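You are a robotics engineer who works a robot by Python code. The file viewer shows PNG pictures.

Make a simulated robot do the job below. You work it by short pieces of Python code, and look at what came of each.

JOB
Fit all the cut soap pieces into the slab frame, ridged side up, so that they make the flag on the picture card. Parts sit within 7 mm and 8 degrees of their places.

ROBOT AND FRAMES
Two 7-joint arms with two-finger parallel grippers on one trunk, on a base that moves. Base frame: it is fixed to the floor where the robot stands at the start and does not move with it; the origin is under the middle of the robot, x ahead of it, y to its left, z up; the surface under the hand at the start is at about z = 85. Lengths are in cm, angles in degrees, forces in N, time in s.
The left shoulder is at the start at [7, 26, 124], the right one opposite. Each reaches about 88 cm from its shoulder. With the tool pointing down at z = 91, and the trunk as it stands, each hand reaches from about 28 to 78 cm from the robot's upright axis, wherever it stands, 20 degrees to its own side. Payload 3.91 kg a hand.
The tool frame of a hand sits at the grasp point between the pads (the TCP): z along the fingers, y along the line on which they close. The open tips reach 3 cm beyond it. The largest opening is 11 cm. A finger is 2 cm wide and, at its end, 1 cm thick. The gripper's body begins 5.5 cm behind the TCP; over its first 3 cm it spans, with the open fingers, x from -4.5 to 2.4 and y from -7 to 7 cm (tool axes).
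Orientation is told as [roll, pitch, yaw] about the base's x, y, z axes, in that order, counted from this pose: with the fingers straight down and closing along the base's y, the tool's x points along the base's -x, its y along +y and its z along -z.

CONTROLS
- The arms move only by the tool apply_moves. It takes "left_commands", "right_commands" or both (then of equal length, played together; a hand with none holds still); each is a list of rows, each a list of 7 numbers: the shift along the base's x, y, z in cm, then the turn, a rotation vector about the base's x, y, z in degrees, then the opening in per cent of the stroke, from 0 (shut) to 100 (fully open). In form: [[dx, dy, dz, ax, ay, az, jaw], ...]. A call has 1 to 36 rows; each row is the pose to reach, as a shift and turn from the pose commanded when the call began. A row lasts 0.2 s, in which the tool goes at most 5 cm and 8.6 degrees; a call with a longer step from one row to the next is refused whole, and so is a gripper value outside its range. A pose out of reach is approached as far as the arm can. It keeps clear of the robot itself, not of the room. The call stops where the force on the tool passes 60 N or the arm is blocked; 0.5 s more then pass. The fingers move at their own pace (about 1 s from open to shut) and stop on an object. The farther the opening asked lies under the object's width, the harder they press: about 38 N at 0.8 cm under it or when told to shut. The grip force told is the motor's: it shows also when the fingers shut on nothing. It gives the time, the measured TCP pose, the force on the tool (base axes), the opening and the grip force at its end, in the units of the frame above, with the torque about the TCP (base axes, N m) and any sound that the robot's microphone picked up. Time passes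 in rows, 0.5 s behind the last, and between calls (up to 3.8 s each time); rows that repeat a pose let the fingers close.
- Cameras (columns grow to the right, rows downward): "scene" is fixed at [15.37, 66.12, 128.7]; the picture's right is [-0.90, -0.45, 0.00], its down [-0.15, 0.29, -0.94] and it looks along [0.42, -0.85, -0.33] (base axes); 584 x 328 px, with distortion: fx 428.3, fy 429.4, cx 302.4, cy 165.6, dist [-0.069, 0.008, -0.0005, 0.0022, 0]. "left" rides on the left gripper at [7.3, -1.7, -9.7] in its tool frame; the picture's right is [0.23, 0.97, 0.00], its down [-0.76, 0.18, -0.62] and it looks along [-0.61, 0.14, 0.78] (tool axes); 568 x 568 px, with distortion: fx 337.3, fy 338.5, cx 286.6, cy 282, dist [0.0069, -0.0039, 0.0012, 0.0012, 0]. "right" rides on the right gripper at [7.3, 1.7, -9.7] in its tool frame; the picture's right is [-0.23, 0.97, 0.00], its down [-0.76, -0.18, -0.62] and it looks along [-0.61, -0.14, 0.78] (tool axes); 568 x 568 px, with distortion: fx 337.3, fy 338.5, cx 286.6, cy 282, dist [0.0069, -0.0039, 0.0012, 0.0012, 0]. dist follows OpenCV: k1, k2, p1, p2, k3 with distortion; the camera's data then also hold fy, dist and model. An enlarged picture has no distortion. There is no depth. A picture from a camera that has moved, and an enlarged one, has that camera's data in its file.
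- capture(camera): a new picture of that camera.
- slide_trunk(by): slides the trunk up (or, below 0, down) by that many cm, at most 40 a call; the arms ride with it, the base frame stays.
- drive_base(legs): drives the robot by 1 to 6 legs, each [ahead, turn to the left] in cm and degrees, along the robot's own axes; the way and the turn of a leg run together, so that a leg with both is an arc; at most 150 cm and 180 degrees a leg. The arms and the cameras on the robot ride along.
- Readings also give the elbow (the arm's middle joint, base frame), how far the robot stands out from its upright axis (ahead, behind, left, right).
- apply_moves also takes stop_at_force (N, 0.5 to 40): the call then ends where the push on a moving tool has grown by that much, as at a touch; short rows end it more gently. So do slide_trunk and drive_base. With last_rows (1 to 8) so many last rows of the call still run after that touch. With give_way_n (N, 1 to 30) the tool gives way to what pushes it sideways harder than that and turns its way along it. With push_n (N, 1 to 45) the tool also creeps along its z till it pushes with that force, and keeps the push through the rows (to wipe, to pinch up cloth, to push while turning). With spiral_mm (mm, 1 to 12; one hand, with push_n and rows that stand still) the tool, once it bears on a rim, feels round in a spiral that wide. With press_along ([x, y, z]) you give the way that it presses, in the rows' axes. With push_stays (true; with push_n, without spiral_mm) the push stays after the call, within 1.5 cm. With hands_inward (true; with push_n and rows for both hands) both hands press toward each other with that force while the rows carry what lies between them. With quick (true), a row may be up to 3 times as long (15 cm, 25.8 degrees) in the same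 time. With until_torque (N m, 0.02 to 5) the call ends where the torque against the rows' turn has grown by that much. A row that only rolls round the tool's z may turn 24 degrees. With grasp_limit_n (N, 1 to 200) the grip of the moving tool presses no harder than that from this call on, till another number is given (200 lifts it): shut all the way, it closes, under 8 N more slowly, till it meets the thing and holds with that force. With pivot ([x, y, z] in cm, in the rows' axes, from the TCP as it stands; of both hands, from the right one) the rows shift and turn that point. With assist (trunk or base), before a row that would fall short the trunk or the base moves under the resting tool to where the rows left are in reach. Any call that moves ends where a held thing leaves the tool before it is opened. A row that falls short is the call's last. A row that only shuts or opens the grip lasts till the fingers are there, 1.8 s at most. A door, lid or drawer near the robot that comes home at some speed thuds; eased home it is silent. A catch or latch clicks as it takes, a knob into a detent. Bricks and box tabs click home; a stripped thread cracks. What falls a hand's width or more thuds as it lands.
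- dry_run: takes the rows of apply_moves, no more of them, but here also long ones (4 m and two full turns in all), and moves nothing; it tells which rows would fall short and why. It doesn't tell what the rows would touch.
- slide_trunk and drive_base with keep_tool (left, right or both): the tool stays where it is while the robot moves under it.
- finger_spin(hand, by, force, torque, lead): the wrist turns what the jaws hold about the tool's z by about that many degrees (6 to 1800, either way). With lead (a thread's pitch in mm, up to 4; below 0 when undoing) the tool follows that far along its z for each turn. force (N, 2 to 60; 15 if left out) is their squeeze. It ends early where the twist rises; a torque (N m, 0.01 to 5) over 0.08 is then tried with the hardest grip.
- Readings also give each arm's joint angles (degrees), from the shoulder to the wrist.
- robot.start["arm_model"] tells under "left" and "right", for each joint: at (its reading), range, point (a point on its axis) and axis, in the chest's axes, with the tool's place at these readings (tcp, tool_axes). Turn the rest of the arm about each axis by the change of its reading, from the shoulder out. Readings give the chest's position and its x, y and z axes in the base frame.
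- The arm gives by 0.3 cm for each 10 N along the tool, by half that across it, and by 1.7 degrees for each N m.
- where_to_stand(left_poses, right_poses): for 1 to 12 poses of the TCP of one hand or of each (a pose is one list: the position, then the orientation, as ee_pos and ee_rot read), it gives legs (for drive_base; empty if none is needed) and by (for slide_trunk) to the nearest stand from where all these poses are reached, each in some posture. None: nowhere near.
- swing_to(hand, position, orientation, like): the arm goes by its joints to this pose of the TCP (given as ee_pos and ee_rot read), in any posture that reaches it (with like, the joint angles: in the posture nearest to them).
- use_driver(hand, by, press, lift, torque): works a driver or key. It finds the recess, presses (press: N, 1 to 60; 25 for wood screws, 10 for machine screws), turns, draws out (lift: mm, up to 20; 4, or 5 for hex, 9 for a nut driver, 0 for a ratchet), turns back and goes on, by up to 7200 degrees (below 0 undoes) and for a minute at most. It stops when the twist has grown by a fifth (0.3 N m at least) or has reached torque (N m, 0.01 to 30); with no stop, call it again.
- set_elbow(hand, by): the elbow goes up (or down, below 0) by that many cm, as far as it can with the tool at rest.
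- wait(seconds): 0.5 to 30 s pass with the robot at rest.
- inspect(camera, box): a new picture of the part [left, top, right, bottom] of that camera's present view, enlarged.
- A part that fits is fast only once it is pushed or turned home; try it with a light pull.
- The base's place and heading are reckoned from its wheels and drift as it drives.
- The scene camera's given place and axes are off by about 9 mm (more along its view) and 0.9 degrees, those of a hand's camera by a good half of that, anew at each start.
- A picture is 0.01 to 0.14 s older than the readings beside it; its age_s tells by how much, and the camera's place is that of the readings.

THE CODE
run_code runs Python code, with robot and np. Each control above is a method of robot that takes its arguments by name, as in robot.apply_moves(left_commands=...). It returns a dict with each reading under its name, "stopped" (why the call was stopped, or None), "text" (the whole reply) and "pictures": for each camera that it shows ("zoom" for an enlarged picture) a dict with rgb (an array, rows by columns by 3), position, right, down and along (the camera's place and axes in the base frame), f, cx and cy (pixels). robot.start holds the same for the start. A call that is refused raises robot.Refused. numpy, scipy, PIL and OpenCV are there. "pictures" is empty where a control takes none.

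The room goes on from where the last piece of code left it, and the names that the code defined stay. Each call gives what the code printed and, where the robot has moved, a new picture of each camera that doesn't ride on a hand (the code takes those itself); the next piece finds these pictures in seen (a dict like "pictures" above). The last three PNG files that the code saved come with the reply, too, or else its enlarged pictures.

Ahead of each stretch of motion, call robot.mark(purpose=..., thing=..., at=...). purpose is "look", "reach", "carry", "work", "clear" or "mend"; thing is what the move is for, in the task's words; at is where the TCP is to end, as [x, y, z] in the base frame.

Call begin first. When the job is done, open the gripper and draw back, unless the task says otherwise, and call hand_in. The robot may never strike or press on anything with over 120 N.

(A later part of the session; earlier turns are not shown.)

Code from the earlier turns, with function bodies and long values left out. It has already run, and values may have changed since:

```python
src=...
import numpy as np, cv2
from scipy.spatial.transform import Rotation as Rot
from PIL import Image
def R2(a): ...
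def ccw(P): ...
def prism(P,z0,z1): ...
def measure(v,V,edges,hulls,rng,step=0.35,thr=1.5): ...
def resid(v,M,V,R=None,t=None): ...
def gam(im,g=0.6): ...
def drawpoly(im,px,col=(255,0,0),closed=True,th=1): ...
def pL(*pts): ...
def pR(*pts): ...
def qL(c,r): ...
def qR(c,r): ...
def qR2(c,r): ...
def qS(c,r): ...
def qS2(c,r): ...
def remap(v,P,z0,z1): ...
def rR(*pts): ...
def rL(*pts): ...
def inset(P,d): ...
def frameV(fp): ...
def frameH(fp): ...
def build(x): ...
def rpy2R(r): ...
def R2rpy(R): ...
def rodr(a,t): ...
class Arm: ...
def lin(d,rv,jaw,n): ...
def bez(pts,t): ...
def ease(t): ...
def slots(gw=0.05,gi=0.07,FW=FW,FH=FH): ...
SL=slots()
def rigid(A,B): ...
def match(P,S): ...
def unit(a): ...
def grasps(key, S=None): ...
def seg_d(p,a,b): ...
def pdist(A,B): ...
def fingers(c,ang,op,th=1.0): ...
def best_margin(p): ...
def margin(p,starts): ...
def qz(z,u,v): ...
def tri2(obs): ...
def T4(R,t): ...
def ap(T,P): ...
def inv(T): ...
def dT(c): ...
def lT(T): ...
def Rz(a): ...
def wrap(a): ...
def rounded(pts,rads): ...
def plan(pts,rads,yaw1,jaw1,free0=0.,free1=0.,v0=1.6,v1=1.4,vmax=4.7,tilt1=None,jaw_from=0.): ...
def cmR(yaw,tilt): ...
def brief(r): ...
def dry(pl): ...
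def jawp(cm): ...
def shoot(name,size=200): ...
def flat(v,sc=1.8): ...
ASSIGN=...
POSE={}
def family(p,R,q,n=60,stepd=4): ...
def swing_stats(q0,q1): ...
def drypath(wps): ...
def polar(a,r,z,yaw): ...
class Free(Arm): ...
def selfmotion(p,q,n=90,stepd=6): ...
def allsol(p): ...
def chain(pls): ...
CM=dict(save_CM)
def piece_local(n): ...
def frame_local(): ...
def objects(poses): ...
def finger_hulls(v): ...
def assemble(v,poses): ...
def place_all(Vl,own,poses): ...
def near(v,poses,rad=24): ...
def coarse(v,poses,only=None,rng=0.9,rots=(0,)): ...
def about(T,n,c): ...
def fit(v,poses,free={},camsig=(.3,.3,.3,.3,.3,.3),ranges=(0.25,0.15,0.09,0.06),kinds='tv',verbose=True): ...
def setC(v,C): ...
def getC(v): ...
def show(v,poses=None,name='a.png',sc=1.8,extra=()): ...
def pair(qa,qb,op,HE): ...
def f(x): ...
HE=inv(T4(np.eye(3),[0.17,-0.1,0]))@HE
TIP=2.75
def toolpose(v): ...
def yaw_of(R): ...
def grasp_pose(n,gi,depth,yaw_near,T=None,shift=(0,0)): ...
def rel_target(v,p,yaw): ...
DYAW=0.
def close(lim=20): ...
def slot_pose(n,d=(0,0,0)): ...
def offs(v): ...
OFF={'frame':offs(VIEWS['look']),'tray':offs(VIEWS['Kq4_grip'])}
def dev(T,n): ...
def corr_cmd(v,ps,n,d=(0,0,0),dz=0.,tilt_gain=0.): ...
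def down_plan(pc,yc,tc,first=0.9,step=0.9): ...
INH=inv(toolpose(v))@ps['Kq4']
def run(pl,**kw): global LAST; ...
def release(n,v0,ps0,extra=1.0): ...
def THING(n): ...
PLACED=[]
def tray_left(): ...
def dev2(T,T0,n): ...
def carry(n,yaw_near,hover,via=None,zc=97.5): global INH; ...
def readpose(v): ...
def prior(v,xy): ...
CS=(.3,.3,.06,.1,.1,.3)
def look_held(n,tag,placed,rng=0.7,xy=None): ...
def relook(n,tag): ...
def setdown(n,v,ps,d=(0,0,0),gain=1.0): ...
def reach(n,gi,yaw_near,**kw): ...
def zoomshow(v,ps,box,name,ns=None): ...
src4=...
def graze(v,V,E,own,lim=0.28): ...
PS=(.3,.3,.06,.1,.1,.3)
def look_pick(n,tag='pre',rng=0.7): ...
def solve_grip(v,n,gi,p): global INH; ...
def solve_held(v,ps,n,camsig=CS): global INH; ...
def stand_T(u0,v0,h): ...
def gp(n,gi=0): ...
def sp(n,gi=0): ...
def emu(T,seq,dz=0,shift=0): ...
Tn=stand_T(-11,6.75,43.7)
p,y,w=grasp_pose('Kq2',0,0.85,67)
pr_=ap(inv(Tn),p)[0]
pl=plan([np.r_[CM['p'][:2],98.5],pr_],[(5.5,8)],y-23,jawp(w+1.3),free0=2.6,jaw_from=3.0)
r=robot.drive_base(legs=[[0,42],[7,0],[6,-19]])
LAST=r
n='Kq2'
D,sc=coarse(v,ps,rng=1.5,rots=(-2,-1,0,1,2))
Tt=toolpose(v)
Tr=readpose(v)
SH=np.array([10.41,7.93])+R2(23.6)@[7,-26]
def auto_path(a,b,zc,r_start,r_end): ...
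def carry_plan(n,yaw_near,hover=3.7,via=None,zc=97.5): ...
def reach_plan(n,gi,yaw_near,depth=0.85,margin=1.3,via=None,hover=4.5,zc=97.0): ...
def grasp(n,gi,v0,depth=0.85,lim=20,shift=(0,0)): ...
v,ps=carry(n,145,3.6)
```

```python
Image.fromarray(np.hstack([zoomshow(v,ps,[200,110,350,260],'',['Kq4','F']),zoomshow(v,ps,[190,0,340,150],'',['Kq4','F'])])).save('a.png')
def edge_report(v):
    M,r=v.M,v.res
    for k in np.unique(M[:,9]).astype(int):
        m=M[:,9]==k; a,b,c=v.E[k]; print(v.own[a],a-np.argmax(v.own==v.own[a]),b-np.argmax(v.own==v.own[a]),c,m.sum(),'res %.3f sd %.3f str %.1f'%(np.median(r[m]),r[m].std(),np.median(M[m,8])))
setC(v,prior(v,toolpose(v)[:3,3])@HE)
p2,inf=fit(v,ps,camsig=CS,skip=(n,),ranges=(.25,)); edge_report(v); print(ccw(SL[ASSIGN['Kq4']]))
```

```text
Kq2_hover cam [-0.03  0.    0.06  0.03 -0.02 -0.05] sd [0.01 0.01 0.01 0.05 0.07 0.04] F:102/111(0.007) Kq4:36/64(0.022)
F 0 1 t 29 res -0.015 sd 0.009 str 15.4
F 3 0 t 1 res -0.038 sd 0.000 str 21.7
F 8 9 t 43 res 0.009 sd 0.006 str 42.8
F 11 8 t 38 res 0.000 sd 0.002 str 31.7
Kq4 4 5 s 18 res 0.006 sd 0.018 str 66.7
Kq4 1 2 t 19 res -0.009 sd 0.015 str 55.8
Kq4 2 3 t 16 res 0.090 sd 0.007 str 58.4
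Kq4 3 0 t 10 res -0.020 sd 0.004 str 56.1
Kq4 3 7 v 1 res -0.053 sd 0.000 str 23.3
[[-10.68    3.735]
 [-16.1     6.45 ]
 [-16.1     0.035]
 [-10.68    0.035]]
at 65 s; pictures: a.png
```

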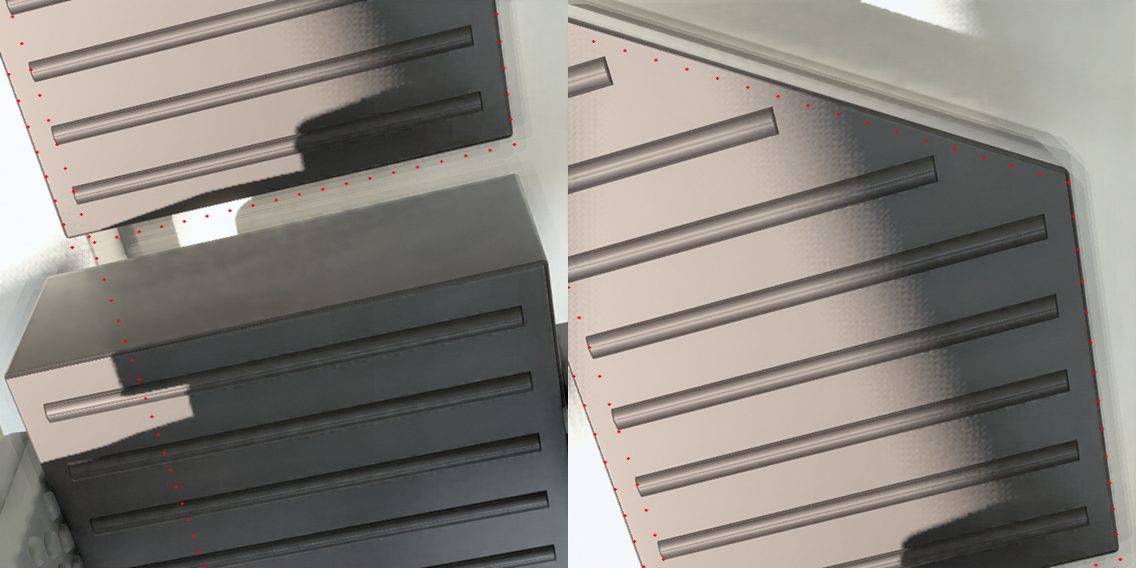

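```python
src4=src4.replace("if not inner: out.append((a+m,b+m,'s'))","if not inner: out.append((a,b,'g'))").replace("1 if E[int(k)][2] in 'ts' else .6","{'t':1,'g':.45}.get(E[int(k)][2],.6)")
src=src.replace("            m=pk[np.argmax(gg[pk]*np.exp(-.5*(s_[pk]/rp[a]/0.8)**2))]\n","""            m=pk[np.argmax(gg[pk]*np.exp(-.5*(s_[pk]/rp[a]/0.8)**2))]
            if edges[K[k]][2]=='g':
                c_=pk[gg[pk]>0.4*gg[pk].max()]; m=c_[0]   # ccw top edge seen from above: +n points outward
""")
exec(src[src.index('def measure'):src.index('def resid')]); exec(src4); open('fit.py','w').write(src4); open('vis.py','w').write(src)
# check the sign of n
V_=ap(ps['Kq4'],piece_local('Kq4')); q=v.norm(V_[:4])[0]; ta=q[1]-q[0]; print('outward' if np.array([-ta[1],ta[0]])@(q[0]-q.mean(0))>0 else 'inward')
setC(v,prior(v,toolpose(v)[:3,3])@HE); ps[n]=toolpose(v)@INH
p2,inf=fit(v,ps,camsig=CS,skip=(n,)); edge_report(v)
setC(v,prior(v,toolpose(v)[:3,3])@HE); ps=solve_held(v,ps,n); show(v,ps)
```

```text
outward
Kq2_hover cam [-0.08  0.08 -0.02  0.01 -0.15 -0.11] sd [0.01 0.01 0.01 0.06 0.06 0.04] F:82/113(0.003) Kq4:55/62(0.012)
F 0 1 t 30 res -0.038 sd 0.008 str 15.4
F 3 0 t 1 res -0.002 sd 0.000 str 34.8
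F 8 9 t 45 res 0.000 sd 0.006 str 42.5
F 11 8 t 37 res 0.002 sd 0.003 str 31.8
Kq4 0 1 g 16 res 0.014 sd 0.014 str 61.7
Kq4 1 2 t 19 res -0.006 sd 0.016 str 55.9
Kq4 2 3 t 16 res 0.013 sd 0.008 str 59.1
Kq4 3 0 t 10 res 0.009 sd 0.005 str 56.6
Kq4 3 7 v 1 res -0.017 sd 0.000 str 23.7
Kq2_hover cam [ 0.02  0.   -0.02  0.01 -0.06 -0.07] sd [0.02 0.02 0.02 0.06 0.07 0.05] F:84/114(0.004) Kq4:52/62(0.008)
slip [-0.   -0.01  0.01  0.03  0.04 -0.11] 55 / 58 tool rpy [1.5000e-01 1.0000e-02 1.4531e+02] offs [-0.09  0.46  0.17] 
dev [-0.112  0.009  3.474  0.119  0.039 -0.031]
at 65 s; pictures: a.png
```

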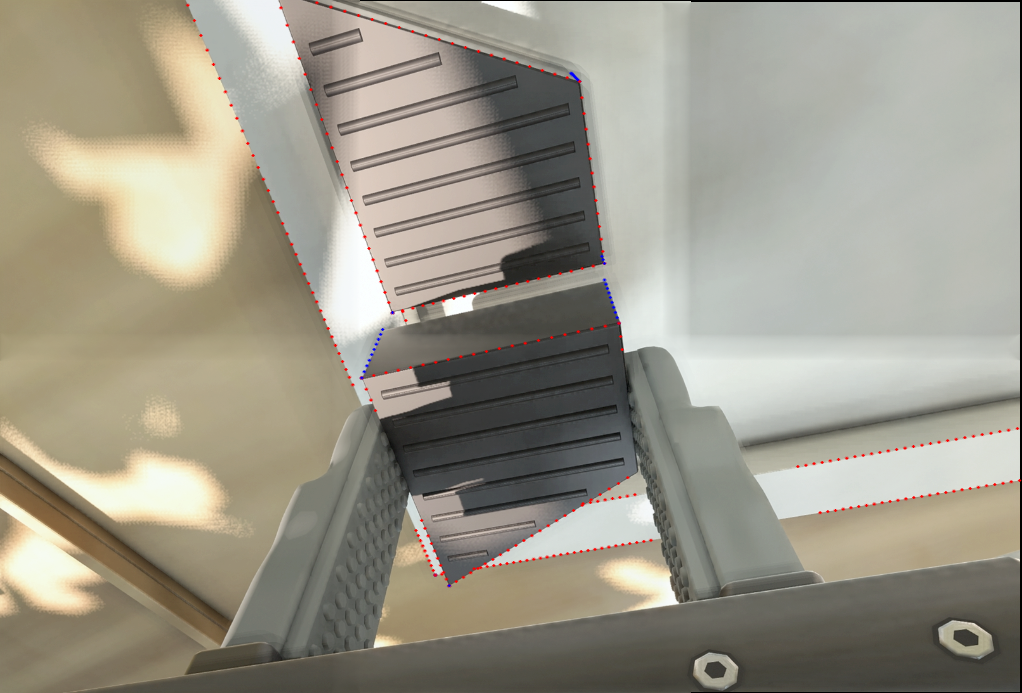

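```python
def lower(n,v,ps,d,dz,force=5):
    pc,yc,tc=corr_cmd(v,ps,n,d=d,dz=dz); print('move',(pc-CM['p']).round(2),round(yc-CM['yaw'],2))
    assert np.linalg.norm((pc-CM['p'])[:2])<0.8
    r=run(down_plan(pc,yc,tc,first=.3),stop_at_force=force)
    v,ps=relook(n,'low'); return v,ps,r
v,ps,r=lower(n,v,ps,(0.07,-0.08,0),0.45); show(v,ps,'b.png')
assert not r['stopped']
v,ps=setdown(n,v,ps,gain=0.8); show(v,ps)
```

```text
move [-0.18 -0.1  -3.02] 0.03
t 66.3 stopped None pos [ 45.39 -44.31  91.27] rot [0.3, 0.1, 145.3] err [ 0.06  0.02 -0.15] [-0.3   0.09 -0.08] F [0.5, -1.1, -1.4] T [-0.01, 0.01, 0.02] open 5.36 18.0 q [86.8, 116.4, -123.3, 113.9, -55.8, -12.8, -38.7] chest [10.14, 7.86, 132.2]
Kq2_low cam [ 0.03 -0.02 -0.01 -0.05 -0.17 -0.13] sd [0.01 0.02 0.02 0.07 0.08 0.06] F:69/69(0.002) Kq4:48/60(0.015)
slip [-0.   -0.01  0.    0.03  0.04 -0.09] 51 / 58 tool rpy [1.4000e-01 1.2000e-01 1.4523e+02] offs [-0.01  0.43  0.26] 
dev [ 0.084 -0.158  0.363  0.221  0.053 -0.111]
t 67.6 stopped stopped in row 3 (right hand): the force on the tool changed by as much as was asked; the commanded pose now lies on the row's line, as far along as the tool got pos [ 45.37 -44.26  91.05] rot [0.3, 0.1, 145.3] err [-0.1   0.09  0.19] [-0.3   0.09 -0.19] F [-0.3, -0.8, -0.3] T [0.01, 0.01, -0.03] open 5.36 18.2 q [86.8, 115.9, -124.0, 113.4, -55.1, -12.7, -38.8] chest [10.13, 7.89, 132.19]
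    stopped in row 3 (right hand) : the force on the tool changed by as much as was asked; the commanded pose now lies on the row's line, as far along as the tool got
Kq2_set cam [-0.02  0.09 -0.12 -0.02 -0.16 -0.11] sd [0.02 0.02 0.02 0.07 0.08 0.07] F:70/70(0.003) Kq4:40/61(0.015)
slip [-0.01 -0.01  0.    0.02  0.03 -0.12] 46 / 58 tool rpy [1.0000e-01 5.0000e-02 1.4531e+02] offs [-0.05  0.39  0.15] 
dev [-0.034 -0.033  0.108  0.157  0.091 -0.037]
at 68 s; pictures: scene, b.png, a.png
```

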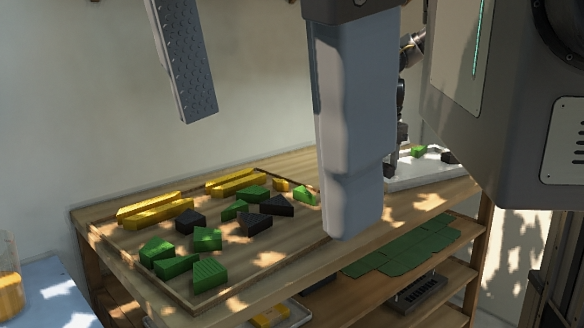

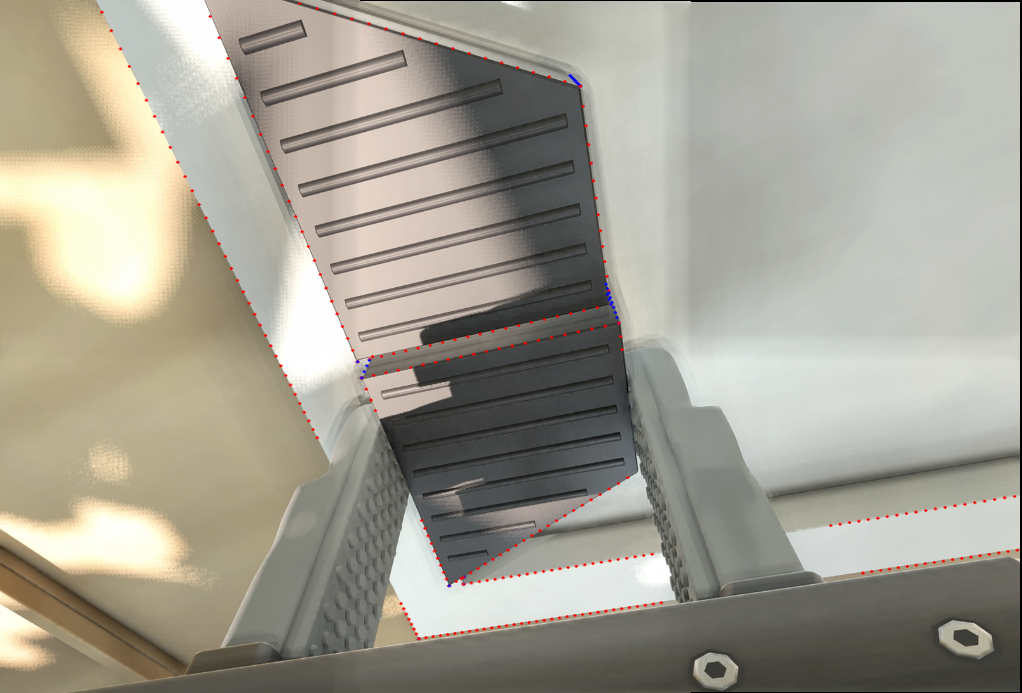

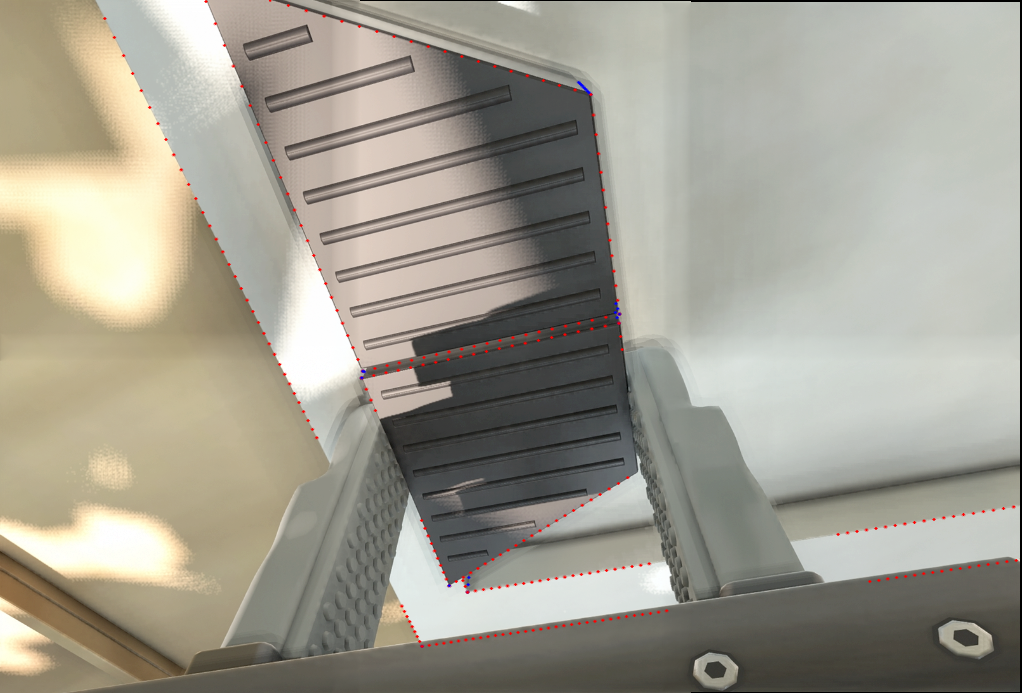

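```python
def release(n,v0,ps0,extra=1.0):
    j=jawp(LAST['right_opening']+extra)
    robot.mark(purpose='clear',thing=THING(n),at=[float(a) for a in CM['p']+[0,0,6]])
    run(dict(rows=[[0,0,0,0,0,0,j]],p=CM['p'].copy(),yaw=CM['yaw'],jaw=j,tilt=CM['tilt']))
    v=shoot(n+'_free'); setC(v,getC(v0)); ps=dict(ps0); d=dev(ps[n],n); ps[n]=slot_pose(n,(d[0],d[1],d[5]))
    fr={k:(.03,.03,0,0,0,.4) for k in ps if k not in ('F',n)}
    D,sc=coarse(v,ps,only=[n],rng=0.15,rots=(-1,0,1)); ps[n]=D@ps[n]; fr[n]=(.1,.1,0.01,0,0,1)
    ps,inf=fit(v,ps,free=fr,camsig=(.06,.06,.05,.1,.1,.15),ranges=(.1,.07,.05))
    for k in fr:
        if k==n or inf[k][2]>25: POSE[k]=ps[k]; print('  ',k,'dev',dev(ps[k],k)[[0,1,5]].round(3),inf[k][2])
    if n not in PLACED: PLACED.append(n)
    OFF['frame']=offs(v); return v,ps
v,ps=release(n,v,ps); show(v,ps,'c.png')
assert np.abs(dev(POSE[n],n)[:2]).max()<0.15
n='Kq1'; v,ps=reach(n,0,166)
v,ps=grasp(n,0,v); show(v,ps,'b.png')
v,ps=carry(n,145,3.6); show(v,ps)
```

```text
t 68.1 stopped None pos [ 45.4  -44.26  91.05] rot [0.1, 0.1, 145.9] err [-0.07  0.09  0.  ] [-0.14 -0.03  0.41] F [-0.6, -1.0, -0.2] T [0.04, 0.02, 0.01] open 6.31 0.0 q [86.8, 115.9, -124.0, 113.5, -55.0, -12.7, -39.3] chest [10.15, 7.89, 132.19]
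    right_mean force : [-0.16, -0.44, 0.78]
Kq2_free cam [ 0.02  0.01 -0.01 -0.   -0.12  0.37] sd [0.01 0.01 0.01 0.06 0.08 0.05] F:72/72(0.002) Kq4:51/60(0.003) Kq2:65/67(0.002)
   Kq4 dev [-0.018  0.043  0.079] 52
   Kq2 dev [ 0.039  0.008 -0.166] 66
t 71.9 stopped None pos [73.79  3.36 94.54] rot [0.2, 0.0, 165.7] err [-0.08 -0.06 -0.16] [-0.19  0.05 -0.05] F [0.6, -0.1, -0.4] T [0.0, 0.0, -0.01] open 6.76 0.1 q [89.2, 32.4, -112.0, 83.2, -67.8, 1.8, -1.1] chest [10.1, 7.95, 131.82]
Kq1_pre cam [-0.04 -0.03 -0.06  0.12 -0.02 -0.25] sd [0.01 0.01 0.01 0.05 0.08 0.04] Y2:33/57(0.020) Gq1:33/34(0.003) Gq3:47/66(0.013) Gt2:23/48(0.040) Kq1:77/77(0.005) Kt2:0/5(0.039)
piece [ 0.01 -0.05  0.    0.    0.    0.02] 77 offs [-0.39  0.24  0.17] rpy [-7.0000e-02 -1.1000e-01  1.6554e+02]
t 74.2 stopped None pos [73.57  3.56 90.21] rot [0.2, 0.0, 166.2] err [-0.05 -0.04 -0.01] [-0.19  0.05  0.22] F [-0.3, 0.0, -0.9] T [-0.01, 0.01, -0.06] open 5.34 18.5 q [84.4, 30.8, -112.8, 79.2, -64.0, -0.2, -3.6] chest [10.12, 7.96, 131.82]
    right_mean force : [0.16, -0.11, -0.15]
Kq1_grip cam [-0.03 -0.   -0.05  0.09 -0.03 -0.18] sd [0.01 0.02 0.01 0.07 0.09 0.06] Y2:29/38(0.015) Gq1:34/36(0.003) Gq3:8/19(0.026) Gt2:17/31(0.023) Kq1:55/56(0.002) Kt1:6/6(0.006)
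moved [ 0.02  0.1  -0.   -0.01  0.   -0.02] depth 0.84 in hand [[-2.19, -2.77, 1.92], [-2.22, 2.65, 1.92], [4.19, 2.68, 1.9], [1.51, -2.75, 1.91]]
t 79.1 stopped None pos [ 33.77 -68.83  94.67] rot [0.2, 0.0, 145.6] err [ 0.03  0.07 -0.01] [-0.16  0.11  0.19] F [-0.8, -0.5, -1.1] T [0.03, 0.02, 0.02] open 5.34 18.5 q [86.1, 124.9, -121.1, 64.5, -59.2, 15.9, -88.9] chest [10.18, 7.96, 131.85]
Kq1_hover cam [-0.05  0.02  0.03 -0.1   0.07 -0.11] sd [0.01 0.01 0.01 0.05 0.06 0.04] F:133/153(0.004) Kq3:28/33(0.003) Gt4:28/67(0.031)
slip [-0.   -0.03  0.    0.01  0.02 -0.04] 55 / 55 tool rpy [  0.29  -0.17 145.55] offs [0.03 0.5  0.12] 
dev [ 0.169 -0.011  3.638 -0.047 -0.308  0.141]
at 79 s; pictures: scene, c.png, b.png, a.png
```

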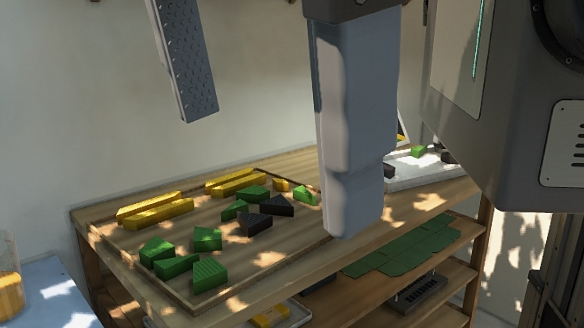

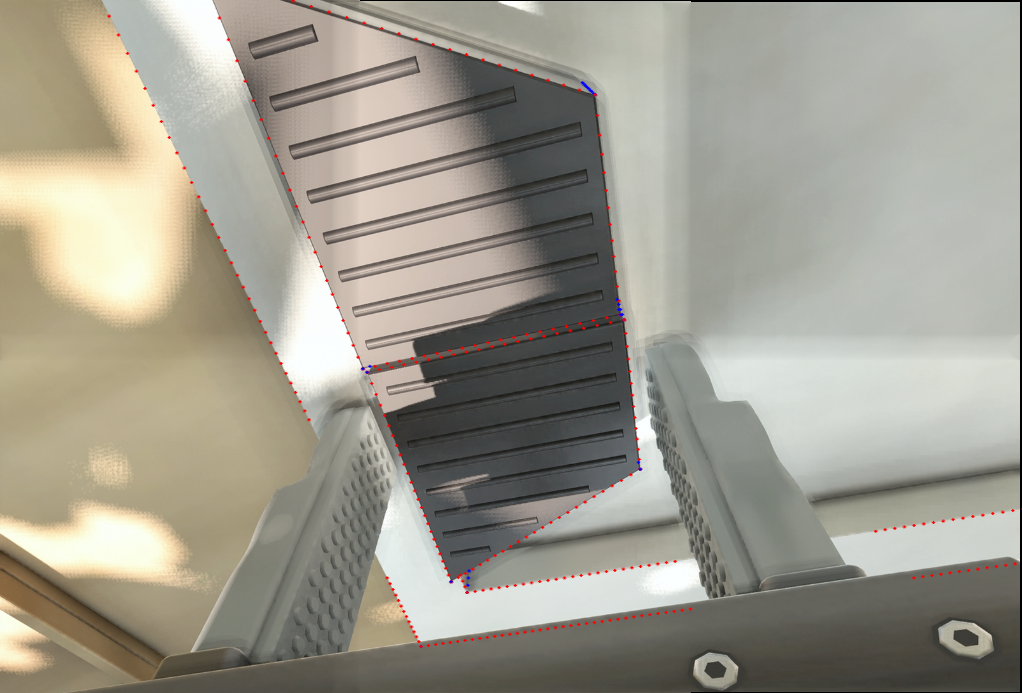

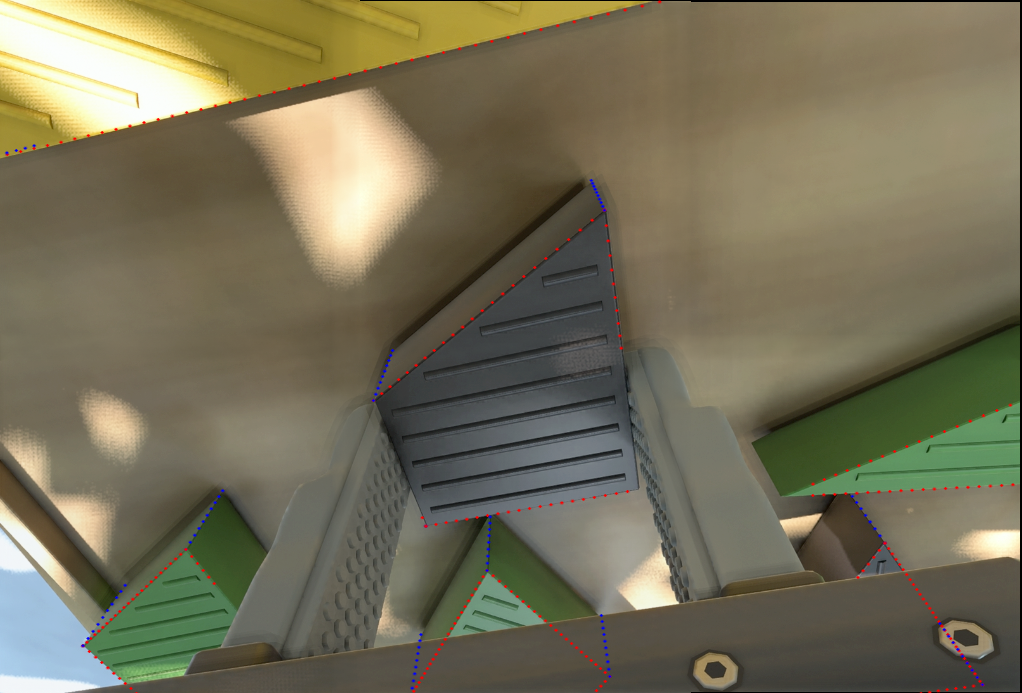

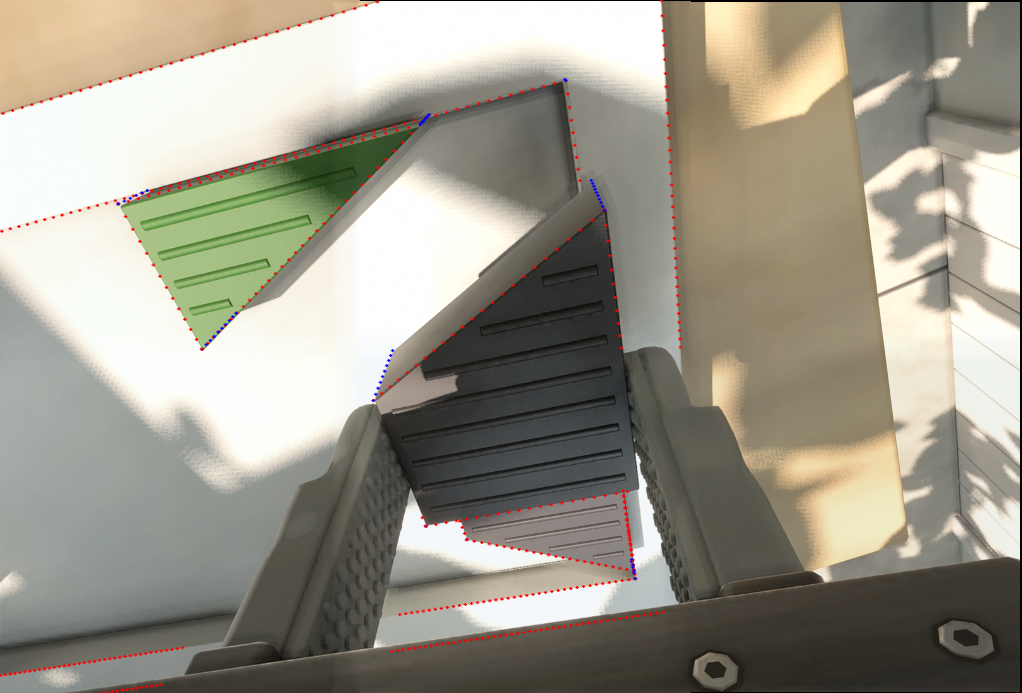

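```python
v,ps,r=lower(n,v,ps,(-0.06,0.07,0),0.45); show(v,ps,'b.png')
assert not r['stopped']
v,ps=setdown(n,v,ps,gain=0.8); show(v,ps)
```

```text
move [ 0.2   0.15 -3.19] -0.14
t 80.9 stopped None pos [ 34.04 -68.8   91.56] rot [0.2, 0.0, 145.6] err [ 0.1  -0.05  0.07] [-0.16  0.11  0.33] F [-0.4, 0.1, 0.2] T [-0.03, 0.0, 0.0] open 5.34 17.9 q [91.3, 123.3, -128.0, 61.3, -56.3, 15.8, -89.0] chest [10.19, 7.96, 131.85]
Kq1_low cam [ 0.01 -0.01 -0.04 -0.07  0.02 -0.14] sd [0.01 0.01 0.01 0.1  0.08 0.05] F:72/88(0.005) Kq3:26/26(0.009) Gt4:27/68(0.028)
slip [-0.   -0.03 -0.   -0.01  0.   -0.06] 56 / 55 tool rpy [ 1.400e-01 -2.200e-01  1.455e+02] offs [-0.03  0.61 -0.01] 
dev [-0.017  0.183  0.579 -0.094 -0.152  0.082]
t 82.2 stopped stopped in row 4 (right hand): the force on the tool changed by as much as was asked; the commanded pose now lies on the row's line, as far along as the tool got pos [ 33.84 -68.7   90.96] rot [0.2, 0.0, 145.6] err [ 0.02 -0.02  0.25] [-0.16  0.11  0.41] F [0.3, 0.8, 0.0] T [-0.01, -0.05, 0.03] open 5.34 18.5 q [92.2, 123.4, -129.2, 61.3, -55.7, 15.6, -89.0] chest [10.17, 7.98, 131.85]
    stopped in row 4 (right hand) : the force on the tool changed by as much as was asked; the commanded pose now lies on the row's line, as far along as the tool got
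Kq1_set cam [-0.04  0.07  0.02 -0.04  0.05 -0.18] sd [0.01 0.01 0.01 0.1  0.08 0.05] F:67/80(0.004) Kq3:37/37(0.003) Gt4:24/70(0.031)
slip [-0.01 -0.02  0.    0.01  0.03  0.02] 53 / 55 tool rpy [  0.2   -0.18 145.5 ] offs [0.01 0.55 0.  ] 
dev [-0.037 -0.03   0.036 -0.054 -0.213  0.082]
at 82 s; pictures: scene, b.png, a.png
```

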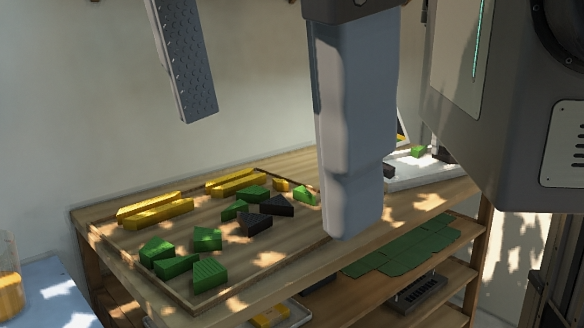

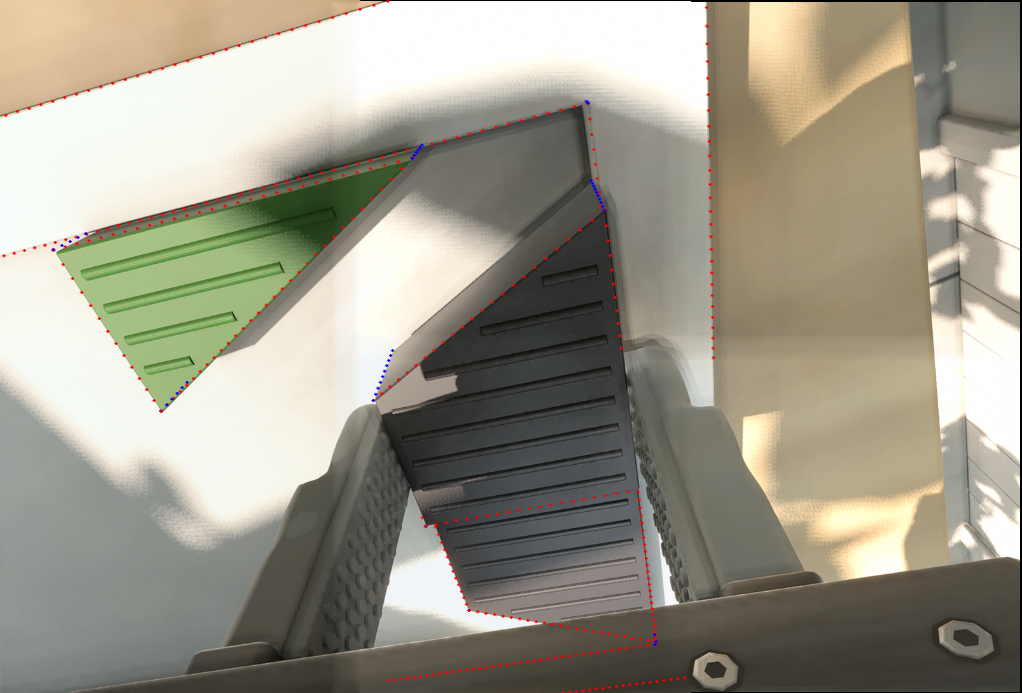

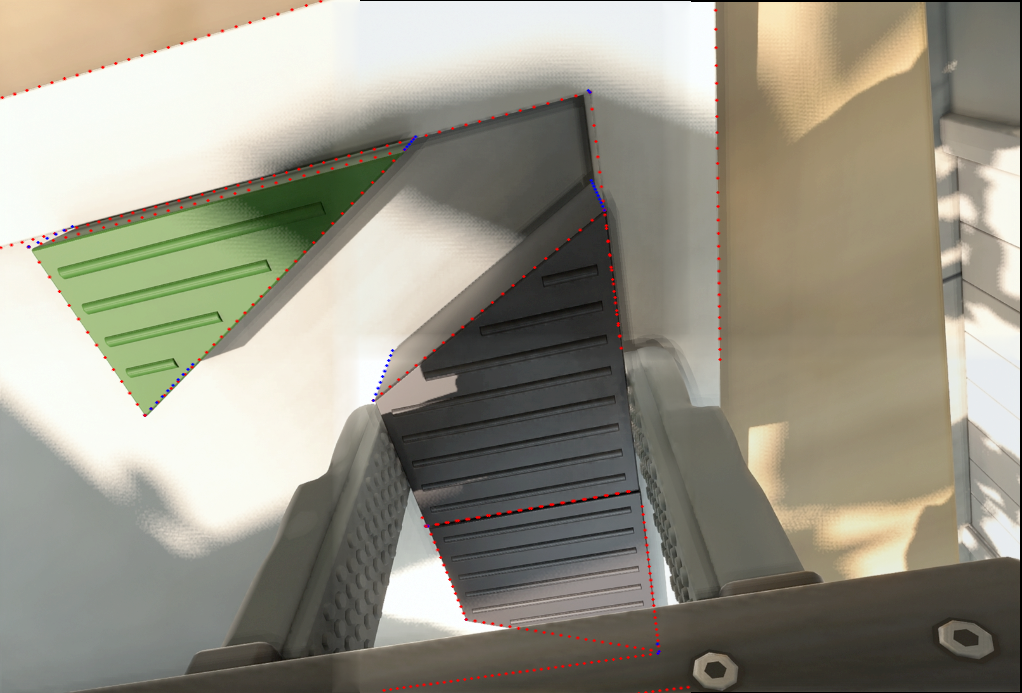

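```python
HE=inv(T4(np.eye(3),[0,-0.04,0]))@HE; INH=inv(T4(np.eye(3),[0,-0.04,0]))@INH
POSE['Gt4']=ps['Gt4']=slot_pose('Gt4',(0,0.03,-0.1))
v,ps=release(n,v,ps); show(v,ps,'c.png')
assert np.abs(dev(POSE[n],n)[:2]).max()<0.15
n='Kt2'; v,ps=reach(n,0,77,depth=0.8)
v,ps=grasp(n,0,v,depth=0.8); show(v,ps,'b.png')
```

```text
t 82.8 stopped None pos [ 33.83 -68.71  90.94] rot [0.2, 0.0, 145.0] err [ 0.01 -0.03 -0.02] [-0.16  0.11 -0.19] F [0.3, 0.4, -0.1] T [-0.01, -0.01, -0.02] open 6.37 0.0 q [92.4, 123.4, -129.2, 61.2, -55.8, 15.5, -88.6] chest [10.17, 7.98, 131.85]
    right_mean force : [-0.33, 0.04, 0.16]
Kq1_free cam [-0.01 -0.02 -0.04 -0.05 -0.09 -0.39] sd [0.01 0.01 0.01 0.09 0.08 0.06] F:67/80(0.007) Kq3:39/39(0.001) Gt4:63/74(0.003) Kq1:73/76(0.005)
   Kq3 dev [0.038 0.028 0.016] 39
   Gt4 dev [-0.007  0.01   0.101] 63
   Kq1 dev [ 0.001 -0.032  0.193] 73
t 86.8 stopped None pos [ 59.63 -12.45  94.87] rot [0.1, 0.2, 77.4] err [-0.12 -0.18  0.1 ] [-0.17  0.14  0.45] F [0.8, -0.1, -0.7] T [-0.02, 0.0, 0.0] open 8.64 0.1 q [81.9, 61.6, -106.0, 123.5, -72.6, -15.6, 96.0] chest [10.04, 7.94, 132.59]
Kt2_pre cam [-0.01  0.05 -0.06 -0.08 -0.15 -0.16] sd [0.01 0.01 0.01 0.07 0.04 0.04] Y3:5/7(0.020) Y4:32/46(0.011) YD:11/13(0.015) Gq4:71/81(0.011) Gt2:40/42(0.014) Gt3:13/27(0.027) Kt1:55/58(0.006) Kt2:77/84(0.004)
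piece [-0.   -0.01  0.    0.    0.    0.04] 83 offs [-0.02  0.35  0.07] rpy [ 0.14  0.09 77.34]
t 89.1 stopped None pos [ 60.04 -12.32  90.23] rot [0.1, 0.3, 76.9] err [-0.07 -0.14  0.06] [-0.27  0.17  0.3 ] F [0.0, 0.3, 1.3] T [0.04, -0.04, -0.02] open 7.29 17.5 q [75.4, 59.8, -106.7, 117.0, -66.7, -19.3, 90.8] chest [10.04, 7.96, 132.59]
    right_mean force : [-0.06, -0.1, -0.08]
Kt2_grip cam [ 0.03  0.06 -0.06  0.   -0.04 -0.26] sd [0.01 0.01 0.02 0.09 0.07 0.06] Y4:10/19(0.014) Gq4:56/57(0.006) Gt2:9/9(0.015) Gt3:20/20(0.011) Kt1:6/6(0.001) Kt2:64/69(0.003)
moved [ 0.03  0.06 -0.   -0.02  0.02 -0.18] depth 0.77 in hand [[3.63, -3.7, 1.98], [-3.76, -3.69, 1.96], [-0.06, 3.7, 2.0]]
at 89 s; pictures: scene, c.png, b.png
```

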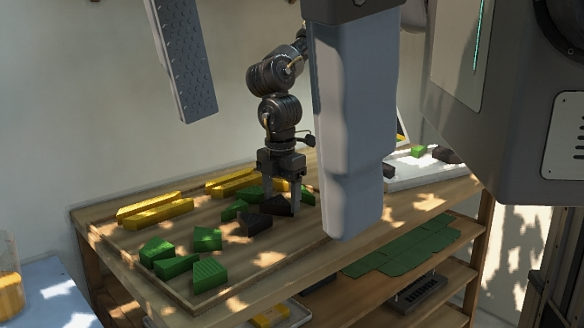

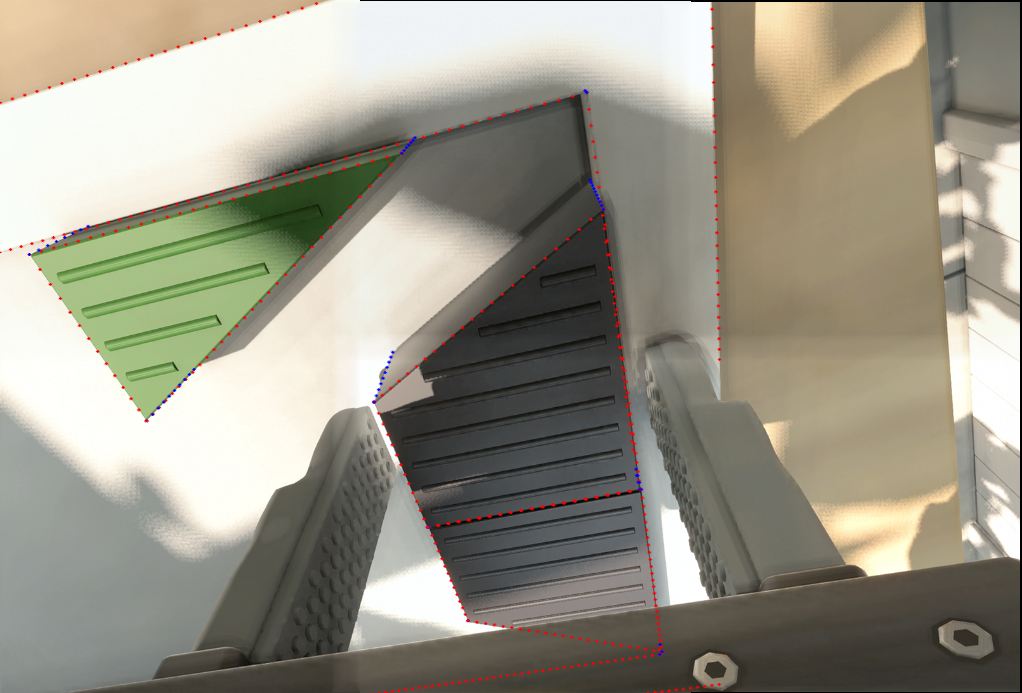

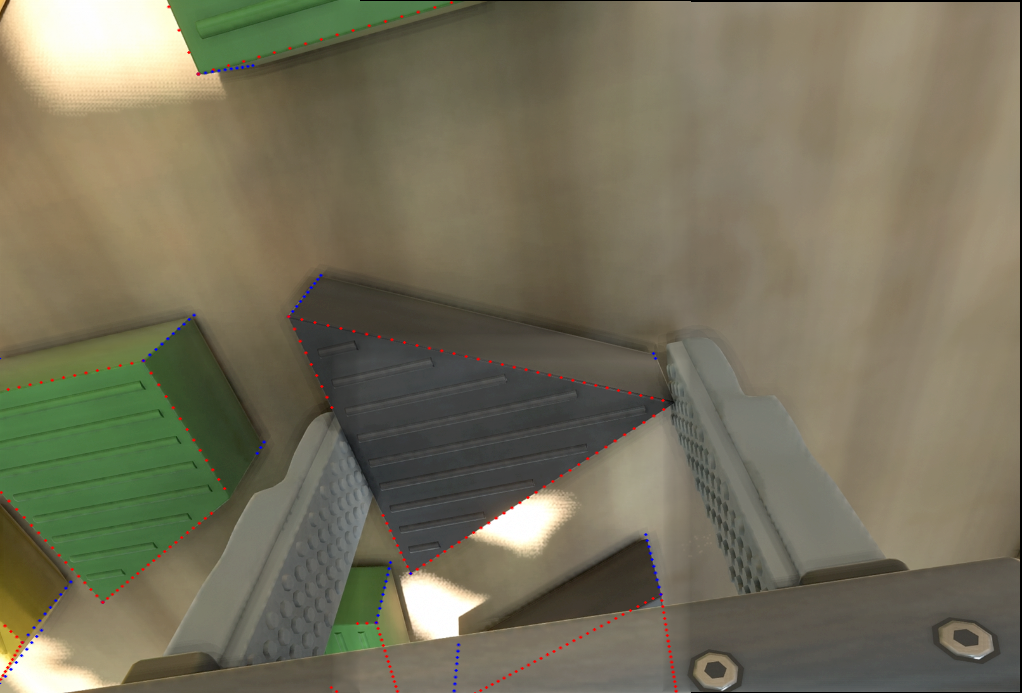

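```python
def depth_of(n,gi=0):
    c,a,w,lab=grasps(ASSIGN[n])[gi]
    # deepest finger tip corner under the piece's top plane
    P=ap(inv(INH),[[x,s_*w/2,TIP] for x in (-1,1) for s_ in (-1,1)]); return float(-P[:,2].min())
v,ps=carry(n,145,3.6); show(v,ps,'b.png')
dz=depth_of(n)+0.25; print(dz)
v,ps,r=lower(n,v,ps,(0.07,0.02,0),dz+0.35); show(v,ps)
```

```text
t 92.2 stopped None pos [ 43.74 -50.85  94.64] rot [0.3, 0.3, 144.9] err [ 0.09 -0.06  0.01] [-0.42 -0.07 -0.12] F [-1.0, -0.4, -1.0] T [0.04, 0.01, -0.01] open 7.29 17.5 q [81.8, 122.1, -114.8, 106.3, -58.1, -4.6, -49.6] chest [10.17, 8.06, 132.4]
Kt2_hover cam [ 0.   -0.05  0.    0.02  0.08  0.04] sd [0.02 0.02 0.02 0.06 0.08 0.06] F:152/156(0.006) Kq4:36/57(0.005) Kq2:13/13(0.005)
slip [ 0.   -0.01  0.01  0.03  0.02 -0.03] 67 / 69 tool rpy [2.7000e-01 7.0000e-02 1.4492e+02] offs [-0.21  0.64  0.07] 
dev [-0.03   0.226  3.573 -0.069 -0.018 -0.099]
1.0341333145500533
move [-0.22  0.03 -2.19] 0.1
t 93.7 stopped None pos [ 43.37 -50.92  92.51] rot [0.0, -0.1, 145.4] err [-0.06 -0.16  0.06] [0.06 0.08 0.28] F [0.5, 0.6, -1.1] T [-0.01, 0.0, -0.01] open 7.29 17.9 q [83.3, 120.8, -120.0, 104.4, -54.4, -5.0, -50.9] chest [10.14, 8.08, 132.4]
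Kt2_low cam [ 0.02  0.01 -0.03 -0.04  0.02 -0.05] sd [0.02 0.02 0.02 0.07 0.08 0.08] F:73/82(0.002) Kq4:43/60(0.008) Kq2:19/19(0.003)
slip [-0.    0.02  0.   -0.03 -0.   -0.08] 64 / 69 tool rpy [ 1.0000e-02 -2.8000e-01  1.4537e+02] offs [-0.08  0.53  0.02] 
dev [ 0.046 -0.165  1.44  -0.412  0.242  0.352]
at 94 s; pictures: scene, b.png, a.png
```

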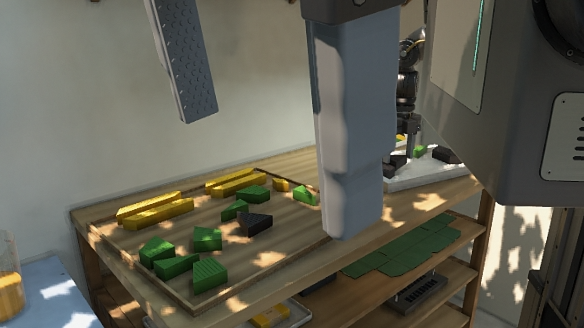

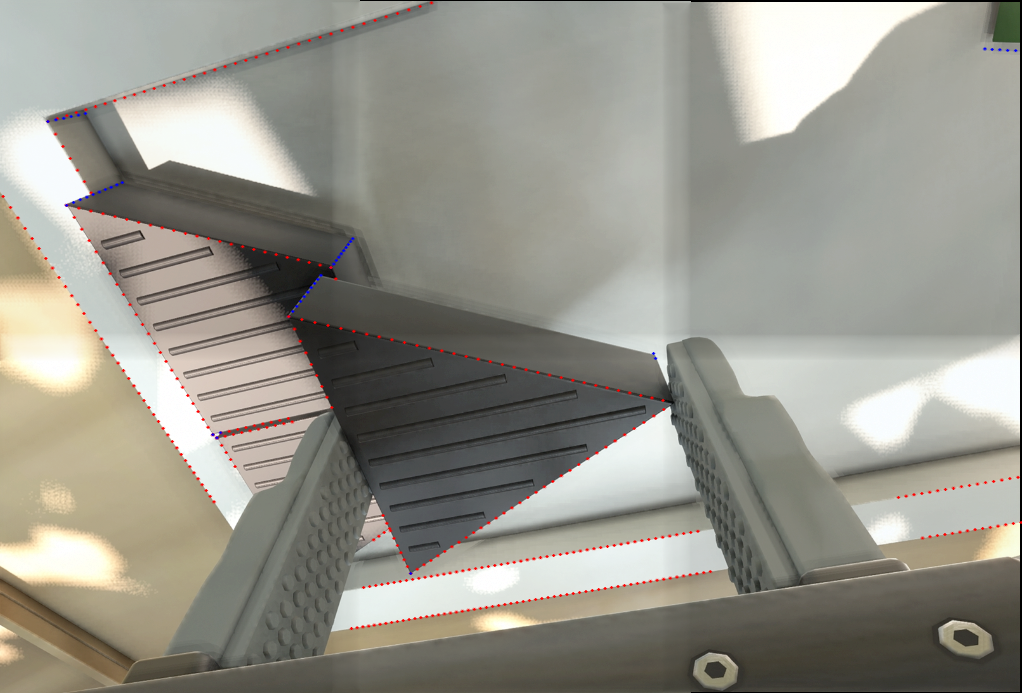

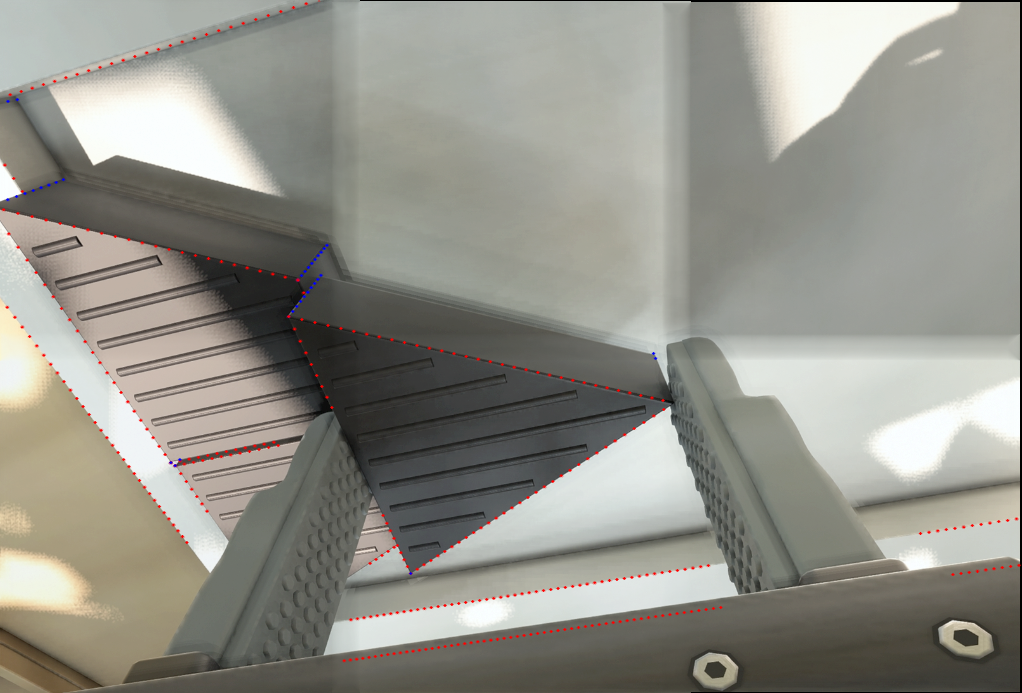

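```python
def settle(n,v,ps,d,dz,gain=0.85,force=4,tag='set'):
    pc,yc,tc=corr_cmd(v,ps,n,d=d,dz=dz); pc[:2]=CM['p'][:2]+gain*(pc[:2]-CM['p'][:2]); print('move',(pc-CM['p']).round(2),round(yc-CM['yaw'],2))
    assert np.linalg.norm((pc-CM['p'])[:2])<0.5
    r=run(down_plan(pc,yc,tc,first=.12,step=.3),stop_at_force=force)
    v,ps=relook(n,tag); return v,ps,r
v,ps,r=settle(n,v,ps,(0.02,0.025,0.1),dz); show(v,ps)
```

```text
move [ 0.15 -0.08 -0.41] -0.25
t 94.5 stopped None pos [ 43.51 -50.91  92.2 ] rot [-0.1, -0.1, 145.0] err [-0.06 -0.07  0.16] [0.14 0.02 0.13] F [-1.0, -0.3, -1.2] T [-0.01, 0.07, 0.03] open 7.29 17.2 q [83.7, 120.4, -121.0, 103.7, -53.8, -4.8, -50.7] chest [10.14, 8.08, 132.41]
Kt2_set cam [ 0.04  0.04 -0.08 -0.07  0.01 -0.08] sd [0.02 0.03 0.02 0.07 0.08 0.09] F:72/78(0.003) Kq4:34/53(0.006) Kq2:16/16(0.004)
slip [-0.    0.02  0.   -0.04 -0.01 -0.05] 66 / 69 tool rpy [-9.0000e-02 -2.7000e-01  1.4491e+02] offs [-0.07  0.54  0.01] 
dev [ 0.043  0.01   1.047 -0.401  0.336 -0.107]
at 95 s; pictures: scene, a.png
```

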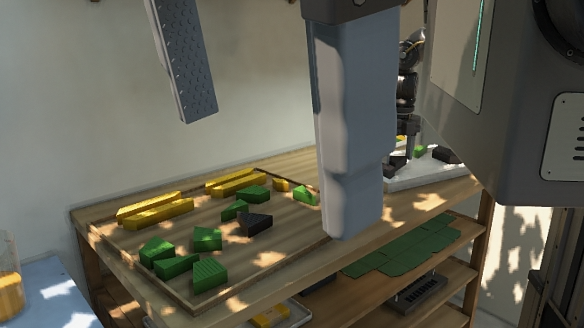

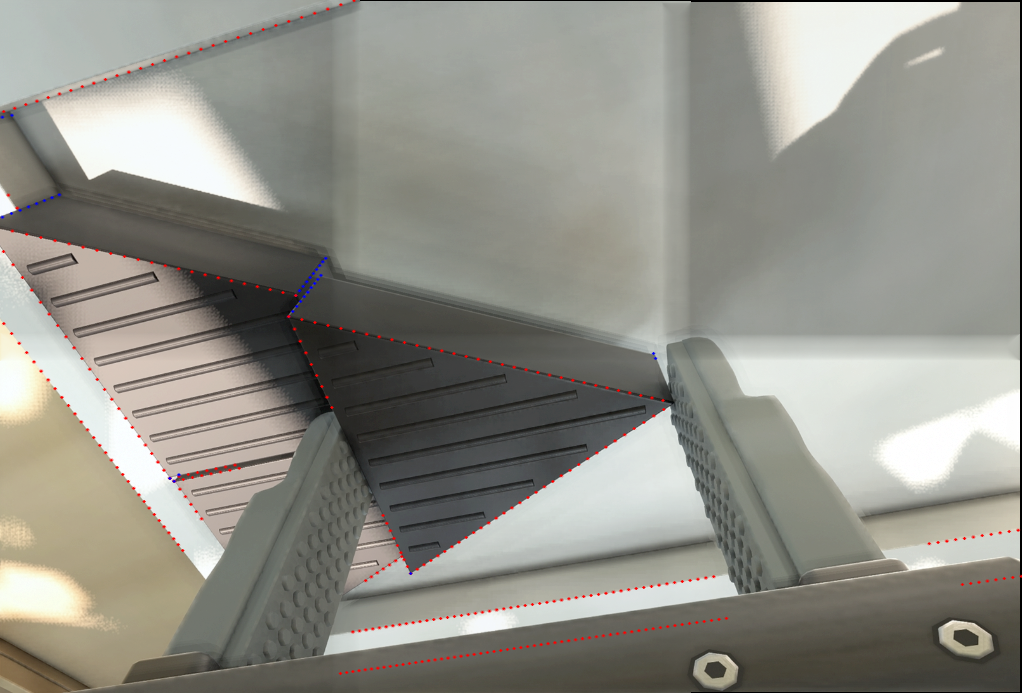

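```python
v,ps=release(n,v,ps,extra=0.7); show(v,ps)
```

```text
t 95.5 stopped None pos [ 43.55 -50.92  92.22] rot [0.3, -0.3, 144.8] err [-0.02 -0.08  0.18] [-0.07  0.42 -0.07] F [0.3, -0.8, 0.6] T [0.03, -0.03, -0.02] open 8.2 0.0 q [83.6, 120.0, -120.9, 103.6, -54.1, -4.9, -50.4] chest [10.12, 8.1, 132.4]
    right_mean force : [-0.55, 0.05, 0.75]
Kt2_free cam [-0.02  0.01 -0.01 -0.06  0.11 -0.18] sd [0.02 0.02 0.02 0.06 0.07 0.07] F:79/80(0.003) Kq4:46/61(0.008) Kq2:21/26(0.003) Kt2:70/84(0.004)
   Kq4 dev [0.054 0.041 0.226] 49
   Kt2 dev [ 0.002 -0.069 -0.188] 70
at 96 s; pictures: scene, a.png
```

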